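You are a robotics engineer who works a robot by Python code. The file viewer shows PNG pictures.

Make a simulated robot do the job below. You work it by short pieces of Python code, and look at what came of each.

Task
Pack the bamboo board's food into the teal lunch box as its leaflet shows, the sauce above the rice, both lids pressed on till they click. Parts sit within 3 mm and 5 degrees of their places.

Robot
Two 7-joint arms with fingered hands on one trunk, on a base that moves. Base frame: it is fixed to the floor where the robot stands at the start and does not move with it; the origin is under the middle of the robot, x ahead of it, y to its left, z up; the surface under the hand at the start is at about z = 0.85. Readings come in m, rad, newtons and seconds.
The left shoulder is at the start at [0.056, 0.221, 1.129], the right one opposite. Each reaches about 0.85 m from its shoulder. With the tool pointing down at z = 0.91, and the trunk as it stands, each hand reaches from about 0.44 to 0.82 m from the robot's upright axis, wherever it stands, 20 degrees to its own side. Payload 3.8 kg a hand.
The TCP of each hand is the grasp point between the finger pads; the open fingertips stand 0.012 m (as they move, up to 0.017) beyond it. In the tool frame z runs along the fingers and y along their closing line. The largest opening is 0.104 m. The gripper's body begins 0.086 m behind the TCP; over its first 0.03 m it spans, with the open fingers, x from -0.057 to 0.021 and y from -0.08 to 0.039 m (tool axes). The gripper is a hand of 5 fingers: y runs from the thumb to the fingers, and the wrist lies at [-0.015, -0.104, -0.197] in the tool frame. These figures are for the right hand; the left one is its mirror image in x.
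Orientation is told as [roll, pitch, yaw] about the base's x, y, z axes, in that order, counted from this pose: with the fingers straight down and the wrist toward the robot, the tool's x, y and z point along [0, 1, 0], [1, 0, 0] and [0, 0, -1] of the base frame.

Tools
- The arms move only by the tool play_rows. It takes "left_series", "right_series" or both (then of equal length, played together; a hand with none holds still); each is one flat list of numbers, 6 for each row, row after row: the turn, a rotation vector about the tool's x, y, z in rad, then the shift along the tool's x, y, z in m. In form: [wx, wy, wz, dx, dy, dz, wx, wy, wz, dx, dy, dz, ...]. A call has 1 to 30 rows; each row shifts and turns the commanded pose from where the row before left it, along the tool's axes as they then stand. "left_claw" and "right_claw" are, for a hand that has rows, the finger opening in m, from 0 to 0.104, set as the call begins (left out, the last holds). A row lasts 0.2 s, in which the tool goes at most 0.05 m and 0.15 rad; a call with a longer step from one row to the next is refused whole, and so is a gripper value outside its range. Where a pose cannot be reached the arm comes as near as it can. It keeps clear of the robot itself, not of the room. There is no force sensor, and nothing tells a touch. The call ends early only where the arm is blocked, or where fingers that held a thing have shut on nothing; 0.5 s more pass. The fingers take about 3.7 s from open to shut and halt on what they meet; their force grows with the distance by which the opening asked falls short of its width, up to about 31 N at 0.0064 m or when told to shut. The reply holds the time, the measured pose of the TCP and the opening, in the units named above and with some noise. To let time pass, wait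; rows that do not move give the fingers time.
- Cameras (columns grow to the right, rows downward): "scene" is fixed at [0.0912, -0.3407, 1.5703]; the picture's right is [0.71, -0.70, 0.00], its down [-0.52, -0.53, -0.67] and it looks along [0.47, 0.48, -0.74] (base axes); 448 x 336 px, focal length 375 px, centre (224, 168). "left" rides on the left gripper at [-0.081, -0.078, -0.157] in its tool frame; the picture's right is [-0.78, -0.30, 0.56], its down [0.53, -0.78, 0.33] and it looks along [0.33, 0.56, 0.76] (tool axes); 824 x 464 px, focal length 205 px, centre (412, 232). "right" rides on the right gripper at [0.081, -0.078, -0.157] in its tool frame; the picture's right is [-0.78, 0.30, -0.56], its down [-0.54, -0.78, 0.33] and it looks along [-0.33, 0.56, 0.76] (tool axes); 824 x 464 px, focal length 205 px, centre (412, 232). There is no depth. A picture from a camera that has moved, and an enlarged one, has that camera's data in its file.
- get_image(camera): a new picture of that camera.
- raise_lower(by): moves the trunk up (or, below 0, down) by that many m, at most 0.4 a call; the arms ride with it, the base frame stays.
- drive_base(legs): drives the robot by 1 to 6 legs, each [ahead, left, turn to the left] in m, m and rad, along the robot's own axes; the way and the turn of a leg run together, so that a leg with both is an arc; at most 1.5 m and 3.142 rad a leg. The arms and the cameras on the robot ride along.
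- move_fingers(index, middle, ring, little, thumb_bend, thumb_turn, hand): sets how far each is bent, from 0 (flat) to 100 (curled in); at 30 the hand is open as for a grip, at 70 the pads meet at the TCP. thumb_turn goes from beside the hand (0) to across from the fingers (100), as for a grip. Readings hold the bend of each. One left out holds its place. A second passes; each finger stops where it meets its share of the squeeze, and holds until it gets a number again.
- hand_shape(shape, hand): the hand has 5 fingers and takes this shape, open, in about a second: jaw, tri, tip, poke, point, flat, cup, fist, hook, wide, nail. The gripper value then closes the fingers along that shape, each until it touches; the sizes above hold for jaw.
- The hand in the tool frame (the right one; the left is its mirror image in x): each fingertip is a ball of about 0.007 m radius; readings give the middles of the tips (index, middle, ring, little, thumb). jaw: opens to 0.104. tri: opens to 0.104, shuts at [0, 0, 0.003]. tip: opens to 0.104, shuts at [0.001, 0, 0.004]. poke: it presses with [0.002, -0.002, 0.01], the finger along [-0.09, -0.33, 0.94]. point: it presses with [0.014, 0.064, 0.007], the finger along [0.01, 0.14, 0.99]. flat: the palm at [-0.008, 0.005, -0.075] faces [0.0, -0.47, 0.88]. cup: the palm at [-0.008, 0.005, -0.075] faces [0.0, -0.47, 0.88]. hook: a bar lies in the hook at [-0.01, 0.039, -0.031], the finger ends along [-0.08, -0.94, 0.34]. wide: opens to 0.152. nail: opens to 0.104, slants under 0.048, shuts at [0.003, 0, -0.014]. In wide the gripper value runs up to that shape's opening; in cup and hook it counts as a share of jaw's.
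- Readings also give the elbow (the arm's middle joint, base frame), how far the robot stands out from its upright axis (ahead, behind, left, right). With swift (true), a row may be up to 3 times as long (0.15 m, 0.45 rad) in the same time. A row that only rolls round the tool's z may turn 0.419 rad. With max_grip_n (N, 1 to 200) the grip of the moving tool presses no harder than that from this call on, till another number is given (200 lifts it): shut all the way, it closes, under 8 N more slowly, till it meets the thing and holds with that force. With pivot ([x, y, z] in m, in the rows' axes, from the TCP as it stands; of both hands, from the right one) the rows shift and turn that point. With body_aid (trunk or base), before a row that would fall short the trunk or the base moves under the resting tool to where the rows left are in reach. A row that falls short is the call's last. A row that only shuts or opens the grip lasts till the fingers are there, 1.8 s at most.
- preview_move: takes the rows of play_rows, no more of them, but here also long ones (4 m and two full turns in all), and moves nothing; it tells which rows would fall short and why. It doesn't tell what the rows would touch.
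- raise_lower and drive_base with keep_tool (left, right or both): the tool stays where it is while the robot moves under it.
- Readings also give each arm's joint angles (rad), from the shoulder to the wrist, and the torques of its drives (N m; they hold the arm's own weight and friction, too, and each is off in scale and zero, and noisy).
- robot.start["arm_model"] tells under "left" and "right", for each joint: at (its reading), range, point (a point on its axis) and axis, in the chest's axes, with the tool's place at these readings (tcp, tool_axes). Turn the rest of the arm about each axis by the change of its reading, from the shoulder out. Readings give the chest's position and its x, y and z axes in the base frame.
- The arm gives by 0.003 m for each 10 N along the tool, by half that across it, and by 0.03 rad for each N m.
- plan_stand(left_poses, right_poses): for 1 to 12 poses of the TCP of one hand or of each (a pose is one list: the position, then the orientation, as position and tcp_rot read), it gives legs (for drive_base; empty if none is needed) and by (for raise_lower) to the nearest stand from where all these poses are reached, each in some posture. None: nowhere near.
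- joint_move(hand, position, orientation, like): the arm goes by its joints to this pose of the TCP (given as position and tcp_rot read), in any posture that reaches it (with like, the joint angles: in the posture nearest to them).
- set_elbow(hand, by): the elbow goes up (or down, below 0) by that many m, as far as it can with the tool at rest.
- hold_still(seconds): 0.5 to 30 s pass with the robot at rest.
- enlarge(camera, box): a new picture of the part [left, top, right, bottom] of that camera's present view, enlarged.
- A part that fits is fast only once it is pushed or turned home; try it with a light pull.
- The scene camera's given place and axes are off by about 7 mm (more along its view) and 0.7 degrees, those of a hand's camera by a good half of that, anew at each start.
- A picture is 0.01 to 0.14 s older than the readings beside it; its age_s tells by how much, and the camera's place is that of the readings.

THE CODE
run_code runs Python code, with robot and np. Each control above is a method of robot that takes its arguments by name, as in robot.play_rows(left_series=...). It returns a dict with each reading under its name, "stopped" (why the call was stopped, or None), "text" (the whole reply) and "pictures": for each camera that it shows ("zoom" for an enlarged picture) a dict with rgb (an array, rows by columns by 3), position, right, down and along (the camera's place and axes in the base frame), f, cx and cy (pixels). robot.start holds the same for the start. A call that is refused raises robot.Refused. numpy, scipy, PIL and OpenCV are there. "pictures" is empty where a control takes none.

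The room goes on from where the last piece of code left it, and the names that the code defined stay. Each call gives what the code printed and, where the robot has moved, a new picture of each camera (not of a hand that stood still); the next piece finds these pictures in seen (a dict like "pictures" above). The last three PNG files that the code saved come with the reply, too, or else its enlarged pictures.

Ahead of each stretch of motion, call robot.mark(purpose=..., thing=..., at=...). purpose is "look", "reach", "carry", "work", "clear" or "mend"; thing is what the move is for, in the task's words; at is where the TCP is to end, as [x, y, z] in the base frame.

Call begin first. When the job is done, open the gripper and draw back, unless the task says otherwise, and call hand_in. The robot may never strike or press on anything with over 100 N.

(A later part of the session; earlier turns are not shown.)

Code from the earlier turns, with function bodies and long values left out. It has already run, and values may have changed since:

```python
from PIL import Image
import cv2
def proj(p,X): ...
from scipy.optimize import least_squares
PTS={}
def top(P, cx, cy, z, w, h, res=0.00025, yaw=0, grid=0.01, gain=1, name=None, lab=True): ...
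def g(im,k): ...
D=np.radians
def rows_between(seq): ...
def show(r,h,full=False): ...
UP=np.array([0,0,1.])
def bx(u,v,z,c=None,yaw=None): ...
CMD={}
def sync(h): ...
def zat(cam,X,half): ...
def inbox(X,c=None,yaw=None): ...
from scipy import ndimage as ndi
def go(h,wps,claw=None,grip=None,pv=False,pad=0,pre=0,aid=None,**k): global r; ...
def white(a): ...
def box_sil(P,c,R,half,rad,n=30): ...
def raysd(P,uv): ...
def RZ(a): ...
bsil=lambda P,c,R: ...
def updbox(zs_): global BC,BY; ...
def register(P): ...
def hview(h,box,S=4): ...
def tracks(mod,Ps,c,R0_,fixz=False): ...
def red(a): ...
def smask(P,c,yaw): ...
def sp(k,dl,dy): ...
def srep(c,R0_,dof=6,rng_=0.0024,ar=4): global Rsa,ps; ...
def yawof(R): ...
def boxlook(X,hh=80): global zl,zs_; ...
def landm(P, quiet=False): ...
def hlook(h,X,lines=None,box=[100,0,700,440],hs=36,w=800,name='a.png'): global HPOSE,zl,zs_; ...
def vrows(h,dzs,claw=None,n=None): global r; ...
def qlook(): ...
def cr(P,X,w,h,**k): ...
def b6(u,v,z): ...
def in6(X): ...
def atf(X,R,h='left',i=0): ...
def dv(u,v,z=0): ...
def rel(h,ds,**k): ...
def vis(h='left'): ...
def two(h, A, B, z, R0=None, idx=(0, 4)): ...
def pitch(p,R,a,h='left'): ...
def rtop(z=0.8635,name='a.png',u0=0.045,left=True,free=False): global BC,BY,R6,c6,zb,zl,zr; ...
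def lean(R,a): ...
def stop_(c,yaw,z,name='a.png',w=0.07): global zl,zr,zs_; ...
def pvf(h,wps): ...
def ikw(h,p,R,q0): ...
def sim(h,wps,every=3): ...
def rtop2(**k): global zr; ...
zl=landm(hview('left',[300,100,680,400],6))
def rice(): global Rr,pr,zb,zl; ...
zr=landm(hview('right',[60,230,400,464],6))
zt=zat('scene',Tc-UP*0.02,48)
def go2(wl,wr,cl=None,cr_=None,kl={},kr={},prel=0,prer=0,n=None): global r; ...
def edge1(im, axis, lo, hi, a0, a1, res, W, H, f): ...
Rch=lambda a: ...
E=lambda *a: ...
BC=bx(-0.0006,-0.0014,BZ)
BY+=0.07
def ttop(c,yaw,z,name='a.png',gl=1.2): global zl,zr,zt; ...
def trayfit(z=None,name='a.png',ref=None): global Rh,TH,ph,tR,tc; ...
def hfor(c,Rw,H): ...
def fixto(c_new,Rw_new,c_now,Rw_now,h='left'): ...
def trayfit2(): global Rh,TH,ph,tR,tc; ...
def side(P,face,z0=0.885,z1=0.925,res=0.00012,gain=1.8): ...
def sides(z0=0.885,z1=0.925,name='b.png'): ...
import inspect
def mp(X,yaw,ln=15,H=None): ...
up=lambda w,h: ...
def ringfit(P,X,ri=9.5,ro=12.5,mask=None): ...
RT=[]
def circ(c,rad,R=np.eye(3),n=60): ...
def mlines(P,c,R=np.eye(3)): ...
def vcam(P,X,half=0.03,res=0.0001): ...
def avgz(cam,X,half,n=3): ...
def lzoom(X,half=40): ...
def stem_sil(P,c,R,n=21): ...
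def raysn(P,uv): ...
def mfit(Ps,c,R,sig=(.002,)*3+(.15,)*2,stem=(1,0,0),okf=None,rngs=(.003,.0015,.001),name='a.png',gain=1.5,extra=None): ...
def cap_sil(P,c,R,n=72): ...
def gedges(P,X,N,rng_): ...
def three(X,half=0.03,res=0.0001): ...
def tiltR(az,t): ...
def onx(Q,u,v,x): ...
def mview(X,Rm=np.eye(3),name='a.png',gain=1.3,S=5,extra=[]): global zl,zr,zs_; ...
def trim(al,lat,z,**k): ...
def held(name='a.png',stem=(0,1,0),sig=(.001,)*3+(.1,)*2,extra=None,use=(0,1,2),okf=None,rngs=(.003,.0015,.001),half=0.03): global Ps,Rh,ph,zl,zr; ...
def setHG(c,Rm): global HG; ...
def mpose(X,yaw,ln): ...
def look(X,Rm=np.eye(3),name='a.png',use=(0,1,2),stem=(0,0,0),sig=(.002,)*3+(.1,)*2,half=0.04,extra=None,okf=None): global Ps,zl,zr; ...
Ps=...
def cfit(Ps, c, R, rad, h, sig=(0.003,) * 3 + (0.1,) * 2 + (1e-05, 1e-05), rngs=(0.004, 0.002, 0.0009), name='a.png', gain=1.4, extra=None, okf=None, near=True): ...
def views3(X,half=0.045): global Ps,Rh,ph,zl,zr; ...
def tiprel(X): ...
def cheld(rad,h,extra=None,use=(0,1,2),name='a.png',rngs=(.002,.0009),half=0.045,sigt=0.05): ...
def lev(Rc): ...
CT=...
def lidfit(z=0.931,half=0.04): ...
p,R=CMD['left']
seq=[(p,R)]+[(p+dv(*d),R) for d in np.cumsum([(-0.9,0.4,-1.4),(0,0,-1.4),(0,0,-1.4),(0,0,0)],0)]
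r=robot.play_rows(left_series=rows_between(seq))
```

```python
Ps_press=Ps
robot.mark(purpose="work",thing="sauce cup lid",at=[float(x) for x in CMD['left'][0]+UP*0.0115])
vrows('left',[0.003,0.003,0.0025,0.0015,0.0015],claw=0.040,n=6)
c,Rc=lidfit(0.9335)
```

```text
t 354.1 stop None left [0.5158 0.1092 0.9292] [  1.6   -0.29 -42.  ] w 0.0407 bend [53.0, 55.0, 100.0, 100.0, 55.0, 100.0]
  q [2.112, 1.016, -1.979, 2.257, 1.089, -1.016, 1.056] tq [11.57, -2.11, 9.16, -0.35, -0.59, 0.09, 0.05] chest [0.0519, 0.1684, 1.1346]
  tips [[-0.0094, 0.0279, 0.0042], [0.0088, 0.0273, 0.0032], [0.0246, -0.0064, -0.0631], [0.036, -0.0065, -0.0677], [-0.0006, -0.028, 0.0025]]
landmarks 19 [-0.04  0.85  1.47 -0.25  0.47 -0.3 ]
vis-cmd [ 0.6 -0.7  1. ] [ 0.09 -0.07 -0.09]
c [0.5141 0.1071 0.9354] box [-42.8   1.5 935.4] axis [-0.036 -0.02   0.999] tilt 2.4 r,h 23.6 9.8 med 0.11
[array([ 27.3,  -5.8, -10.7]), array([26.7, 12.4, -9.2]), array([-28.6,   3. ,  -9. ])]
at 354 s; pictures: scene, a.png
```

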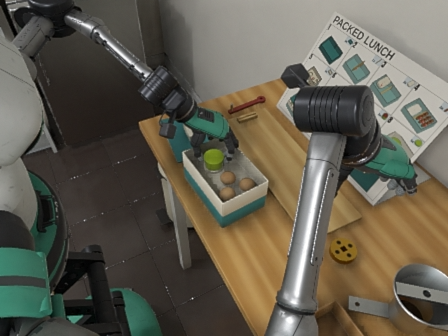

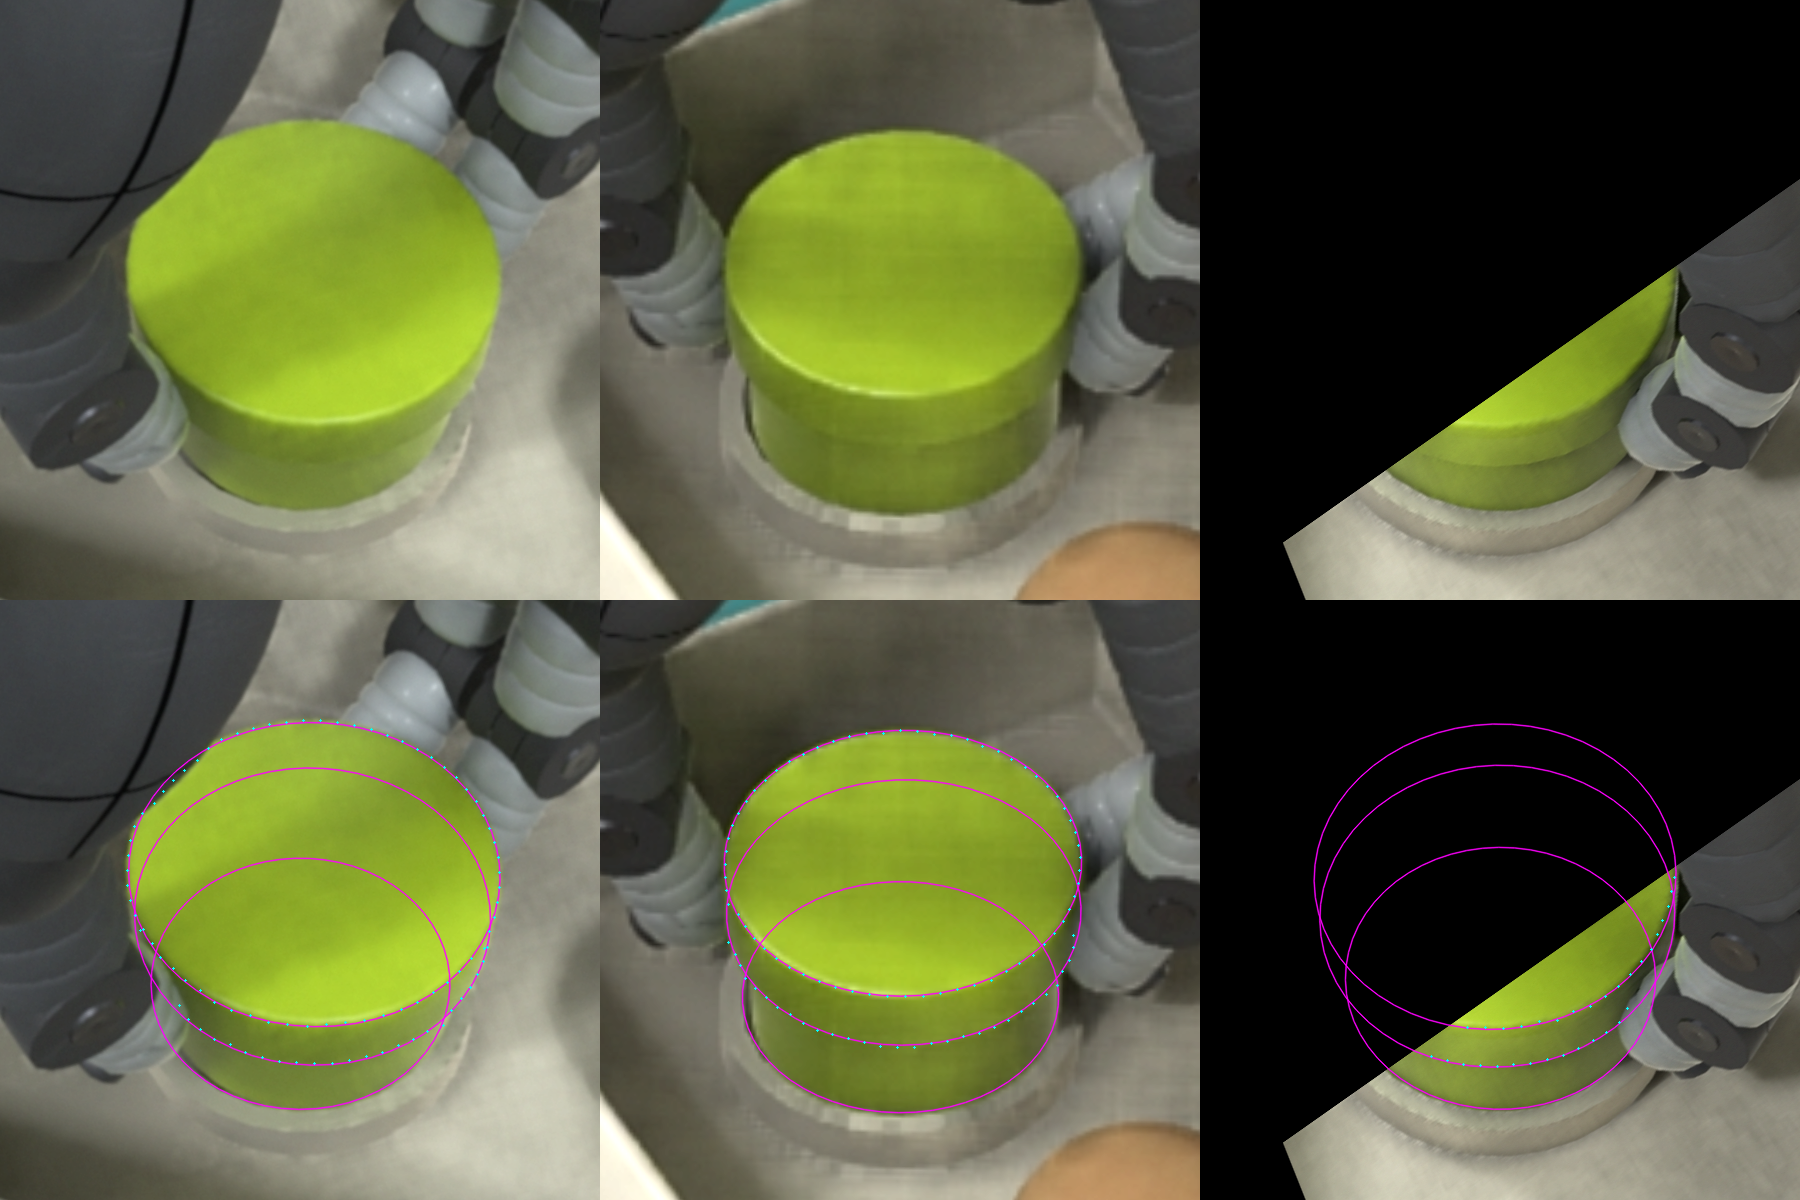

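```python
z=[vcam(zat(cam,np.r_[CT[:2],0.91],hf),np.r_[CT[:2],0.912],0.03,0.00007) for cam,hf in (('left',38),('scene',22))]
Image.fromarray(np.hstack([g(P['rgb'],1.6) for P in z])).save('b.png')
robot.mark(purpose="work",thing="sauce cup lid",at=[float(x) for x in CMD['left'][0]-UP*0.0045])
rel('left',[(-1.3,0.3,-2.0),(0,0,-2.4)],first=0.003,end=0.003,blend=0.0005)
c,Rc=lidfit(0.931)
```

```text
t 355.1 stop None left [0.5166 0.1115 0.9248] [  1.6   -0.29 -42.  ] w 0.0413 bend [54.0, 55.0, 98.0, 99.0, 55.0, 100.0]
  q [2.103, 1.021, -1.983, 2.258, 1.077, -1.011, 1.056] tq [11.76, -0.82, 8.91, 0.47, -0.58, 0.17, 0.0] chest [0.052, 0.1684, 1.1346]
  tips [[-0.0094, 0.0279, 0.0042], [0.0088, 0.0274, 0.0044], [0.0256, -0.0061, -0.0602], [0.036, -0.0074, -0.0666], [0.0009, -0.0292, 0.0033]]
  rows 2 err mm [ 0.1 -0.1  0.8] [ 0.07 -0.07  0.02]
landmarks 19 [ 0.95  0.54  1.81 -0.58 -0.11 -0.07]
vis-cmd [ 0.5 -0.2  1.3] [ 0.1  -0.07 -0.1 ]
c [0.515  0.1097 0.9311] box [-45.5   1.7 931.1] axis [-0.003  0.015  1.   ] tilt 0.9 r,h 23.6 9.8 med 0.14
[array([ 27.6,  -6.6, -10.5]), array([ 27.1,  11.6, -10.1]), array([-29.5,   3.6,  -9.5])]
at 355 s; pictures: scene, left, b.png, a.png
```

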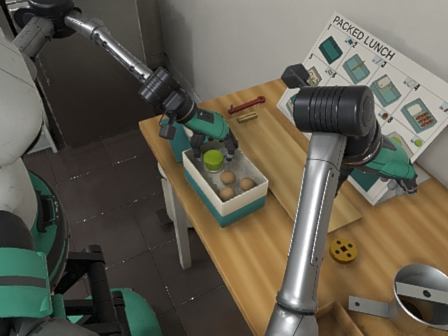

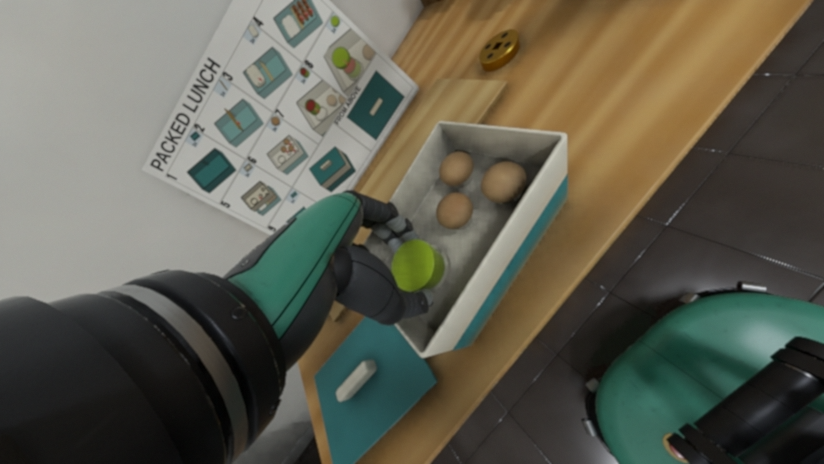

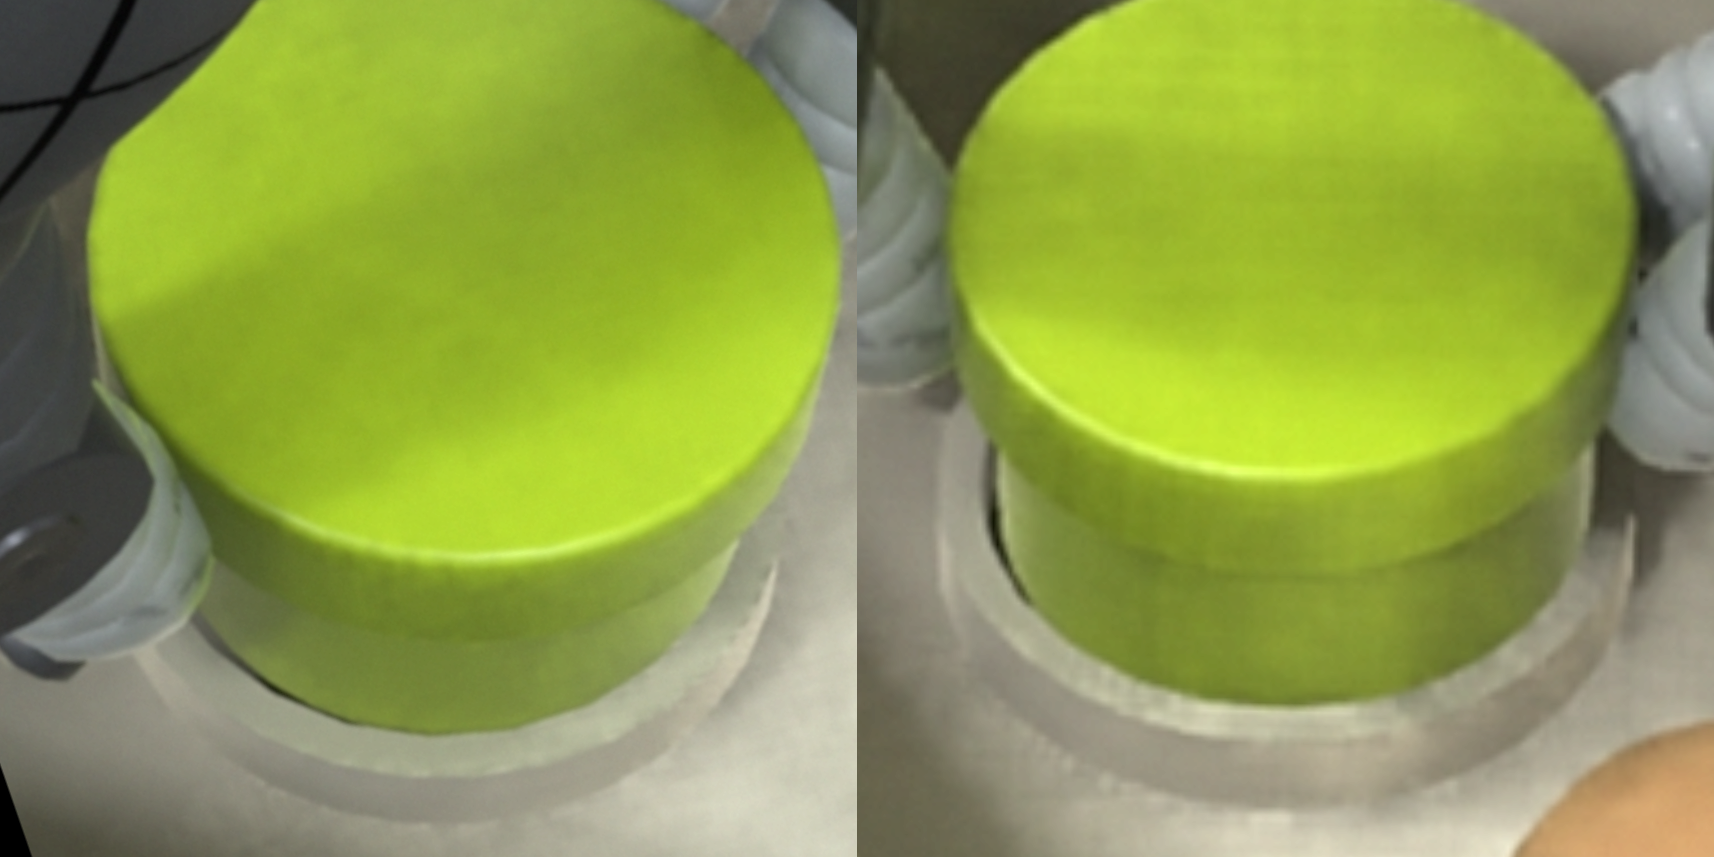

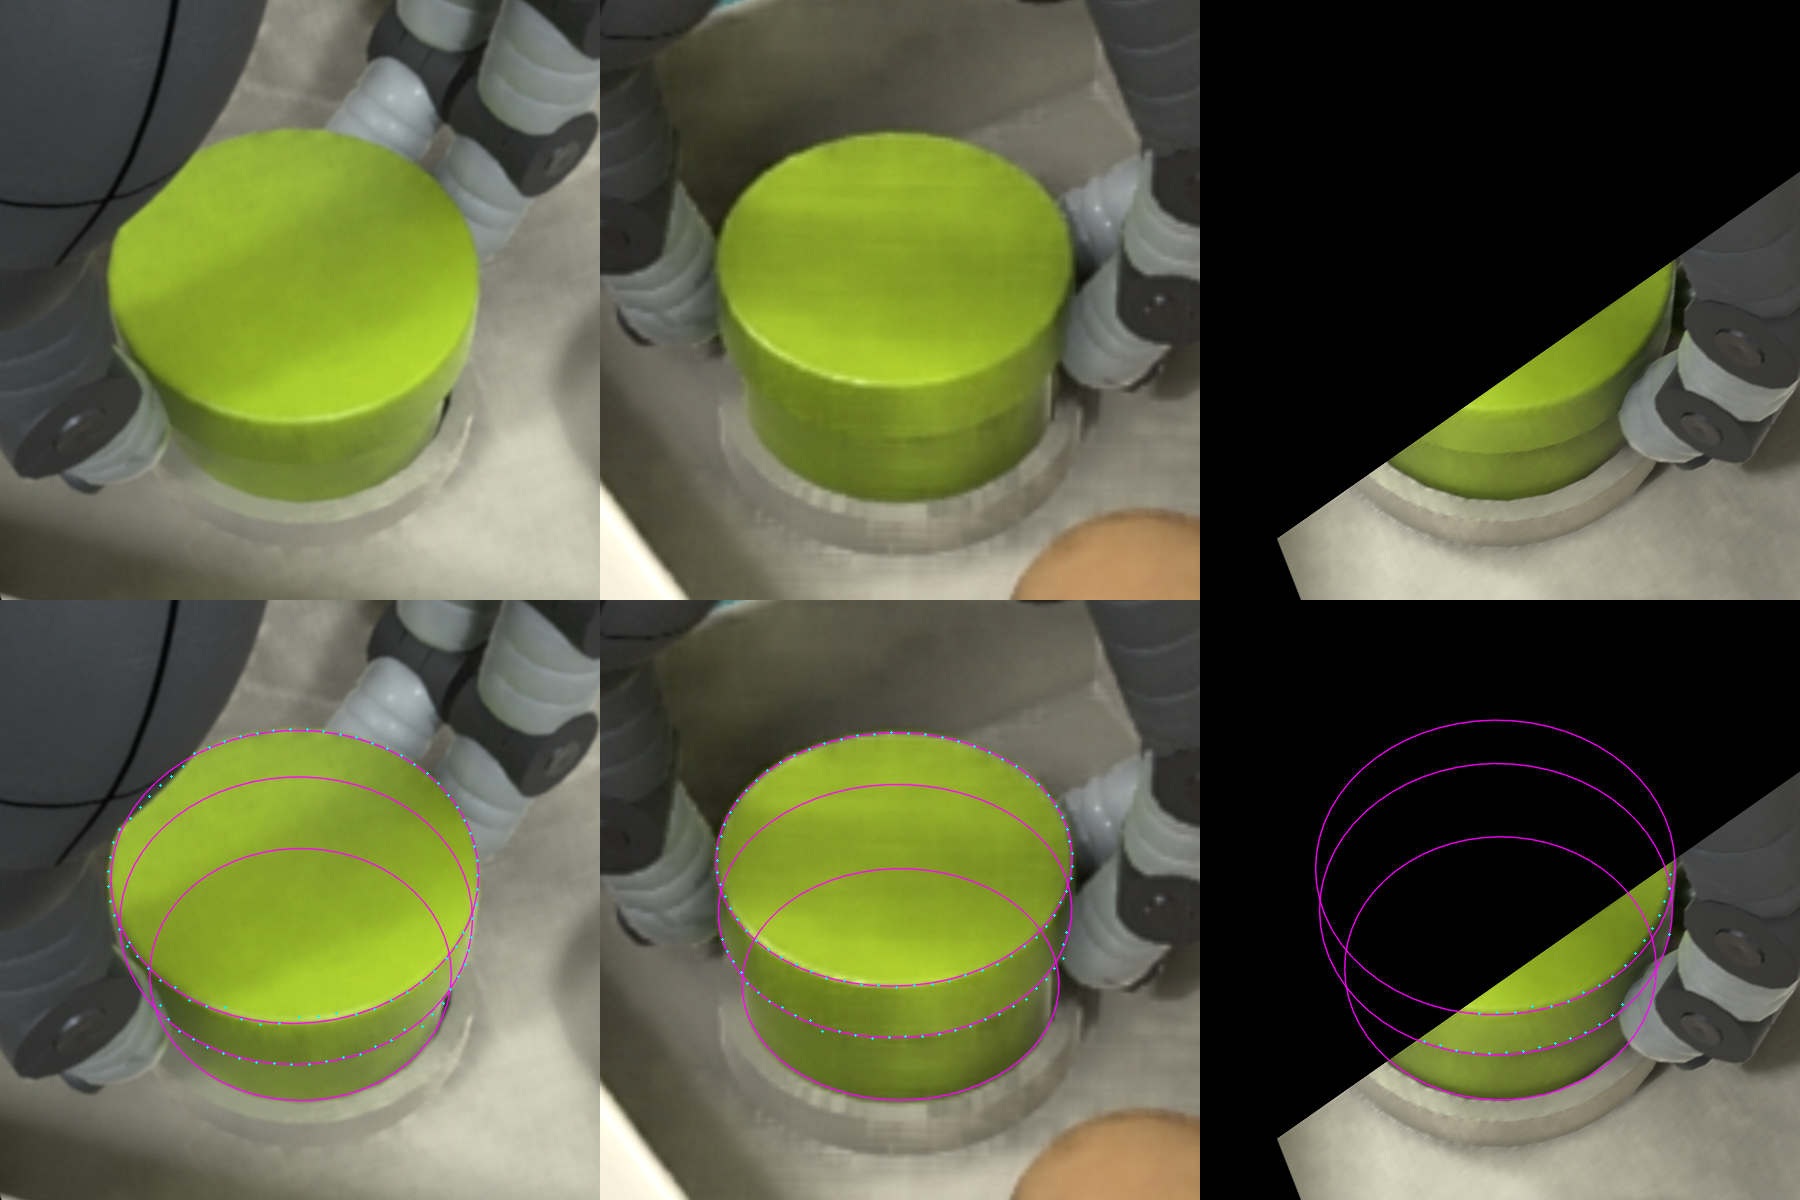

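```python
p,R=CMD['left'];tgt=p+UP*0.045
robot.mark(purpose="clear",thing="sauce cup lid",at=[float(x) for x in tgt])
go('left',[(tgt,R)],claw=0.056,grip=10,pre=4,first=0.008,end=0.015)
c,Rc=lidfit(0.9305)
LC=np.array([0.577,0.270,0.859])
zl_=landm(hview('left',[250,280,500,464],5),True)
for k in ('position','right','down','along'): zl_[k]=zl[k]
zs2=zat('scene',LC,40)
Image.fromarray(np.vstack([np.hstack([top(P,LC[0],LC[1],z,0.21,0.15,res=0.00022,yaw=D(-23.6),gain=1.5) for P in (zl_,zs2)]) for z in (0.859,0.874)])).save('b.png')
print({k:PTS[k] for k in ('lFL','lFR','lNL','lNR') if k in PTS})
```

```text
t 357.9 stop None left [0.5162 0.1118 0.9705] [  1.66  -0.29 -42.  ] w 0.0567 bend [49.0, 48.0, 95.0, 96.0, 48.0, 100.0]
  q [2.183, 1.026, -1.927, 2.246, 1.222, -1.066, 0.988] tq [11.06, -2.33, 8.55, 0.31, -0.51, 0.09, 0.06] chest [0.0513, 0.1695, 1.1376]
  tips [[-0.0089, 0.0356, 0.0037], [0.0098, 0.0353, 0.0041], [0.0251, -0.007, -0.0565], [0.0358, -0.0086, -0.0624], [0.0, -0.0352, 0.0035]]
  rows 8 err mm [ 0.4 -0.2  1.3] [ 0.05 -0.13 -0.  ]
landmarks 19 [ 0.58  0.48  0.64 -0.5  -0.43  0.2 ]
vis-cmd [ 0.9 -0.6  1.5] [ 0.05 -0.12 -0.06]
c [0.5151 0.1093 0.9305] box [-45.2   2.  930.5] axis [-0.004  0.001  1.   ] tilt 0.2 r,h 23.6 9.8 med 0.08
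[array([35.5, -6. , 36. ]), array([35.2, 12.7, 36.1]), array([-35.3,   2.9,  36. ])]
{'lFL': array([0.6668, 0.3278, 0.859 ]), 'lFR': array([0.5939, 0.1634, 0.8589]), 'lNL': array([0.5577, 0.3753, 0.8591]), 'lNR': array([0.4851, 0.2114, 0.8593])}
at 358 s; pictures: scene, left, a.png, b.png
```

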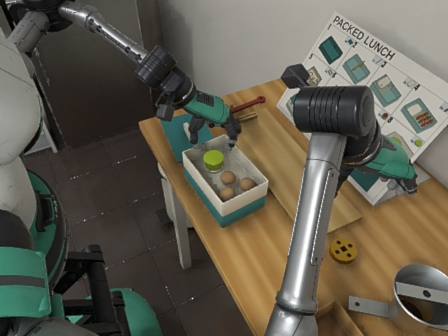

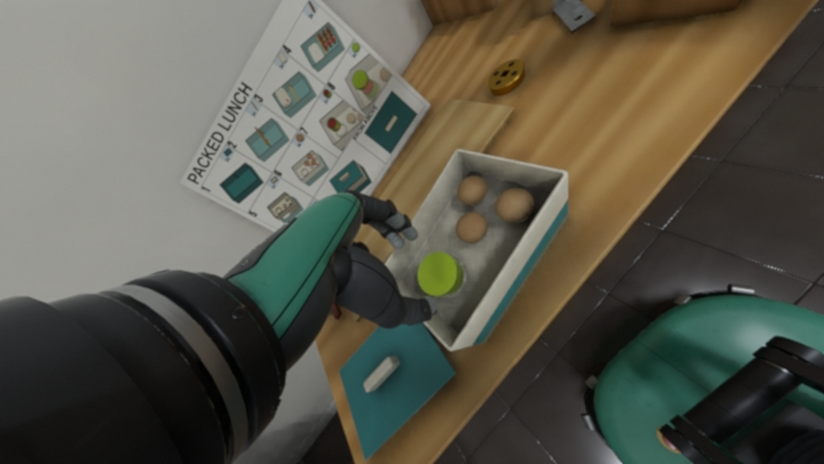

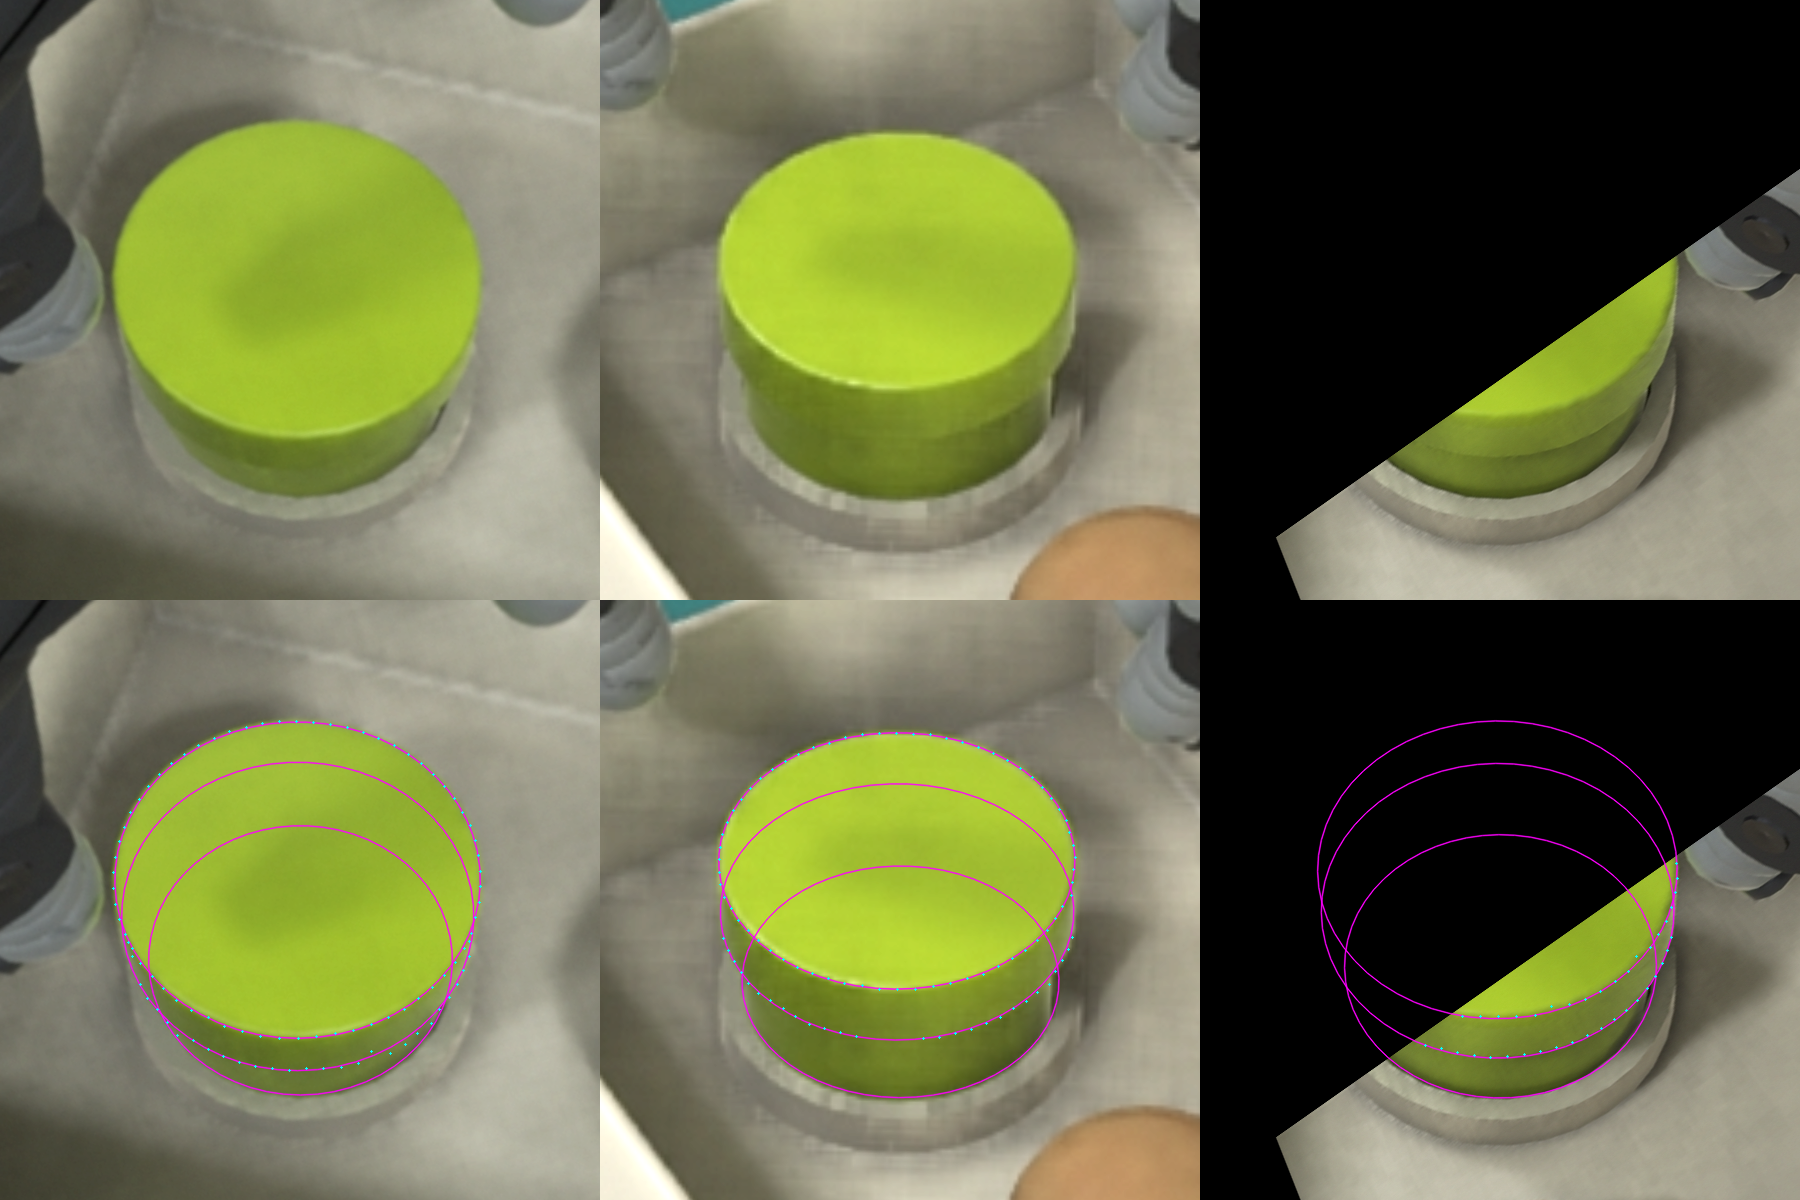

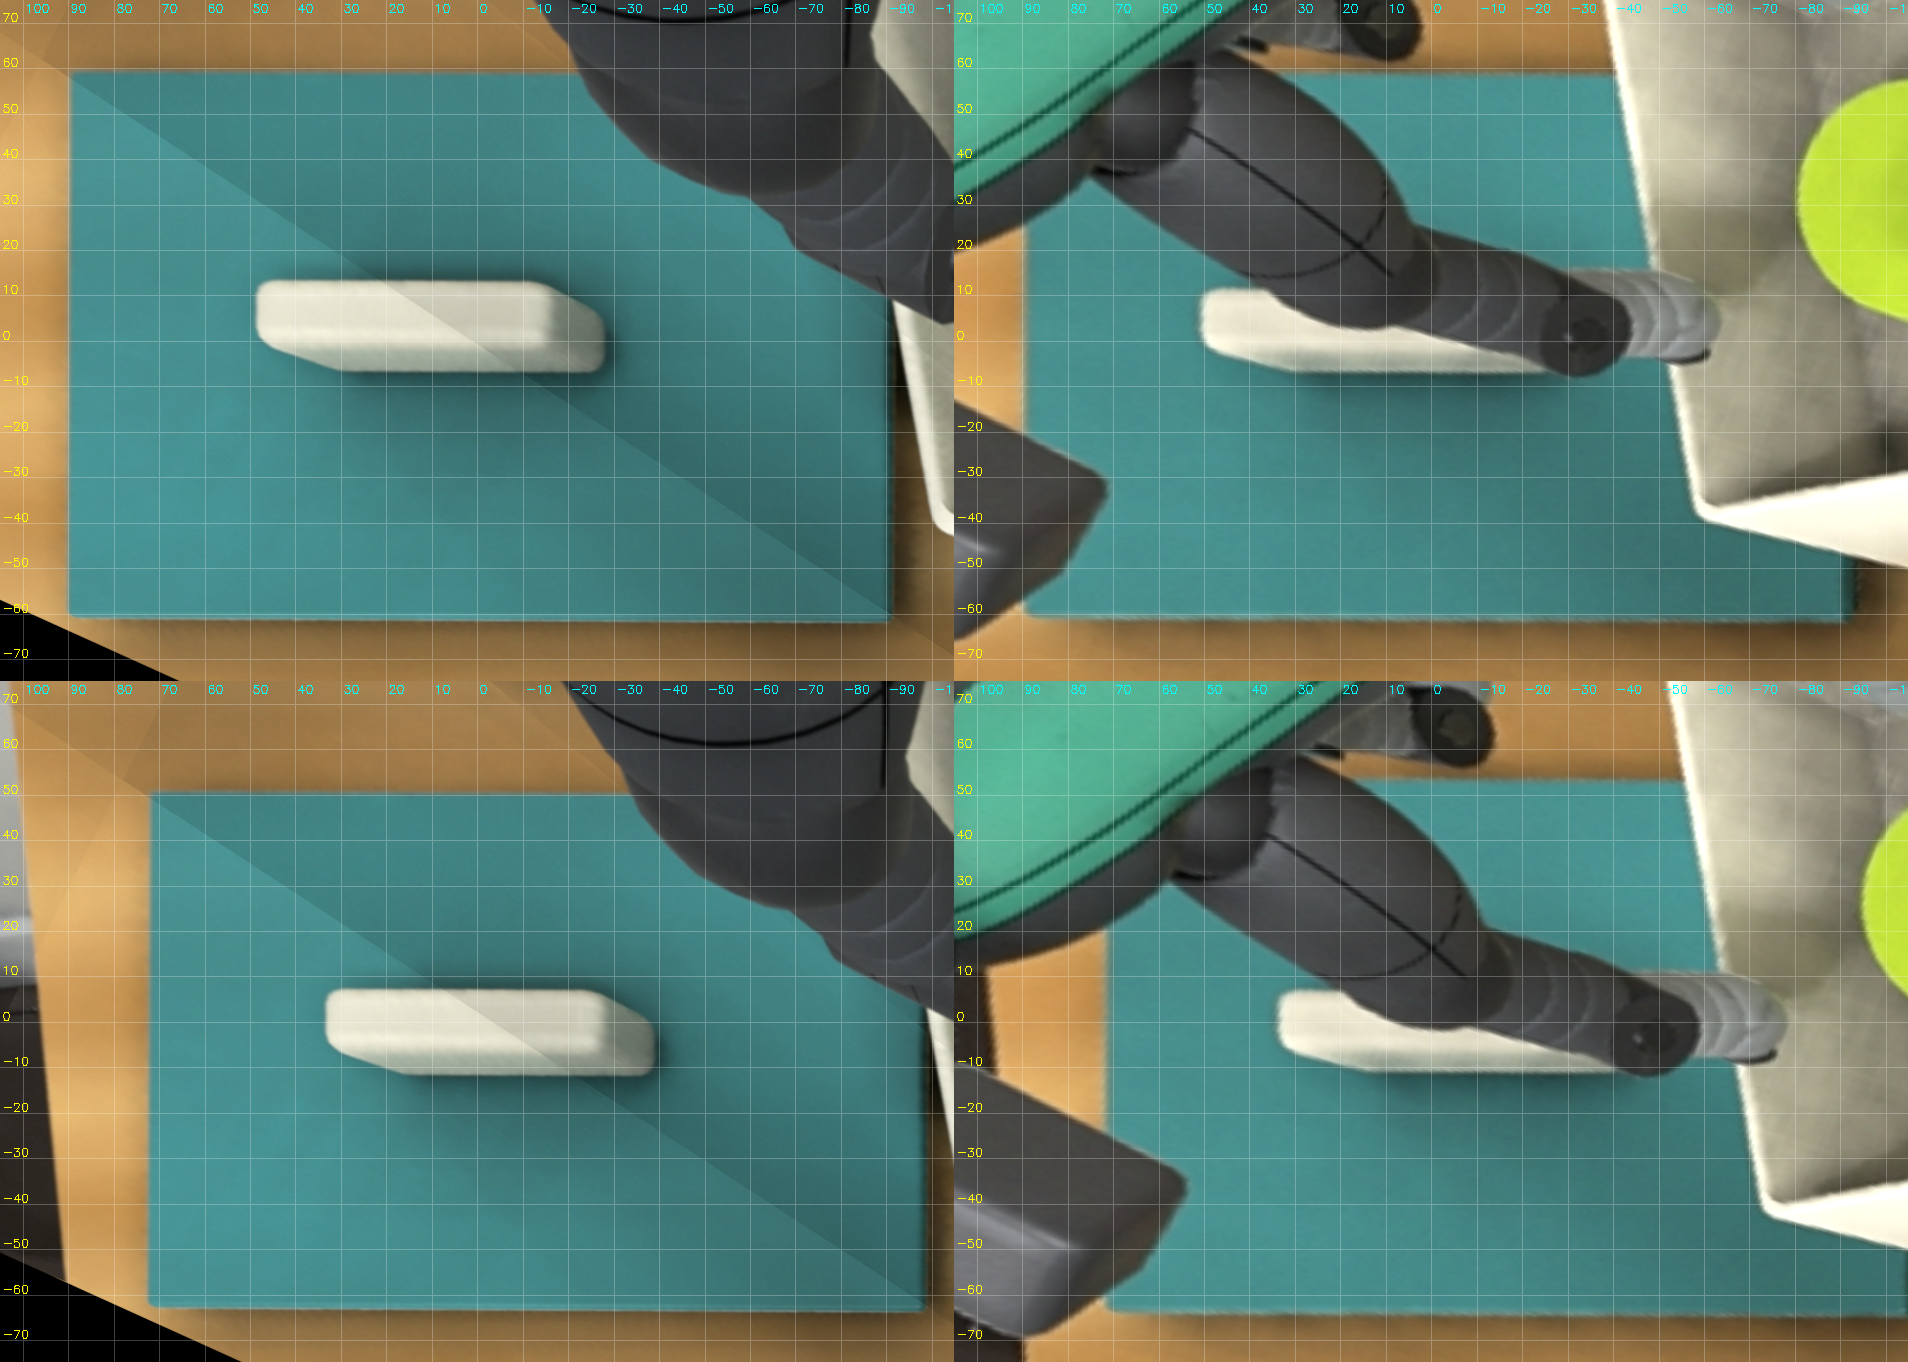

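```python
for i,X in enumerate(RT):
    X=X+UP*0.011+dv(0.5,1.5);Ps=three(X,0.03,0.0001);c_,_=mfit(Ps,X,np.eye(3),stem=(0,0,0),name='b.png');print(inbox(c_).round(1),inbox(RT[i]).round(1))
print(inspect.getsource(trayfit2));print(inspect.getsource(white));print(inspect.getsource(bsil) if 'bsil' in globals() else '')
def rimfit(P,z,c=None,yaw=None,chan=None,half=(90,60),sides_='FRLN',span=0.8,rng=4):
    # edges of a level rectangle at height z, in box coords (mm)
    out={}
    for s in sides_:
        L=half[0] if s in 'FN' else half[1];ts=np.linspace(-span,span,25)*L;ds=np.arange(-rng,rng,0.1);sg=1 if s in 'FR' else -1
        base=half[1] if s in 'FN' else half[0]
        X=np.array([[bx(t*1e-3,sg*(base+d)*1e-3,z,c,yaw) if s in 'FN' else bx(sg*(base+d)*1e-3,t*1e-3,z,c,yaw) for d in ds] for t in ts])
        uv=(proj(P,X)-0.5).astype(np.float32);v=chan(cv2.remap(P['rgb'],uv[...,0],uv[...,1],cv2.INTER_LINEAR));gd=-ndi.gaussian_filter1d(v,2,axis=1,order=1)
        k=gd.argmax(1);w=gd.max(1);ok=w>0.5*np.percentile(w,75)
        if ok.sum()<5: continue
        f=least_squares(lambda x:x[0]+x[1]*ts[ok]-sg*ds[k][ok],[np.median(sg*ds[k][ok]),0],loss='cauchy',f_scale=0.2)
        out[s]=(round(f.x[0],2),round(np.degrees(f.x[1])*(1 if s in 'FN' else -1),2),int((np.abs(f.fun)<0.3).sum()))
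    return {k:tuple(float(a) for a in v) for k,v in out.items()}
ttop(BC,BY,0.9412)
for P in (zl,zt,zr): print(rimfit(P,0.9412,chan=white,sides_='FRL'))
```

```text
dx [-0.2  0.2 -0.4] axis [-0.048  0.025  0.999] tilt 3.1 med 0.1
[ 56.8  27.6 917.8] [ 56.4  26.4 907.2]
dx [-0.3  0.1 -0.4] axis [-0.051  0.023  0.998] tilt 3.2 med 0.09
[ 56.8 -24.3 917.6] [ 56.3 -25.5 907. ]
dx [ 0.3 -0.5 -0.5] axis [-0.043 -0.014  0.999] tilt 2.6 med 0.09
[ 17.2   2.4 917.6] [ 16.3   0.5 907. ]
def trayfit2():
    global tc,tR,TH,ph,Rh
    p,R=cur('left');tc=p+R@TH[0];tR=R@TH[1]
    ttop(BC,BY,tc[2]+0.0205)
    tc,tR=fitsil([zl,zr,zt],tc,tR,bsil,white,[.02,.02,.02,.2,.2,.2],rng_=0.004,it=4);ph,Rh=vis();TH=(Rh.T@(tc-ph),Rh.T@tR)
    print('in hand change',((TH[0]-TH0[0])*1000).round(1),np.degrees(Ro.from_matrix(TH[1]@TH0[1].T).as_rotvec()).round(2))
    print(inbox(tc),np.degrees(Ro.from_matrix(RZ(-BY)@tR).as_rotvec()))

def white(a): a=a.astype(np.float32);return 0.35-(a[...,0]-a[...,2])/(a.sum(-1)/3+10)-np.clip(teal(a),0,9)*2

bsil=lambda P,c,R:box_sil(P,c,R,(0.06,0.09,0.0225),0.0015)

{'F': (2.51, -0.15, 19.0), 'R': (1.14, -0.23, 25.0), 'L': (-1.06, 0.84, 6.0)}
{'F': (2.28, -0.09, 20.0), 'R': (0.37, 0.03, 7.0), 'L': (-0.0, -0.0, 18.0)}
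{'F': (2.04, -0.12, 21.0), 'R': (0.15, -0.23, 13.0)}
at 358 s; pictures: b.png, a.png
```

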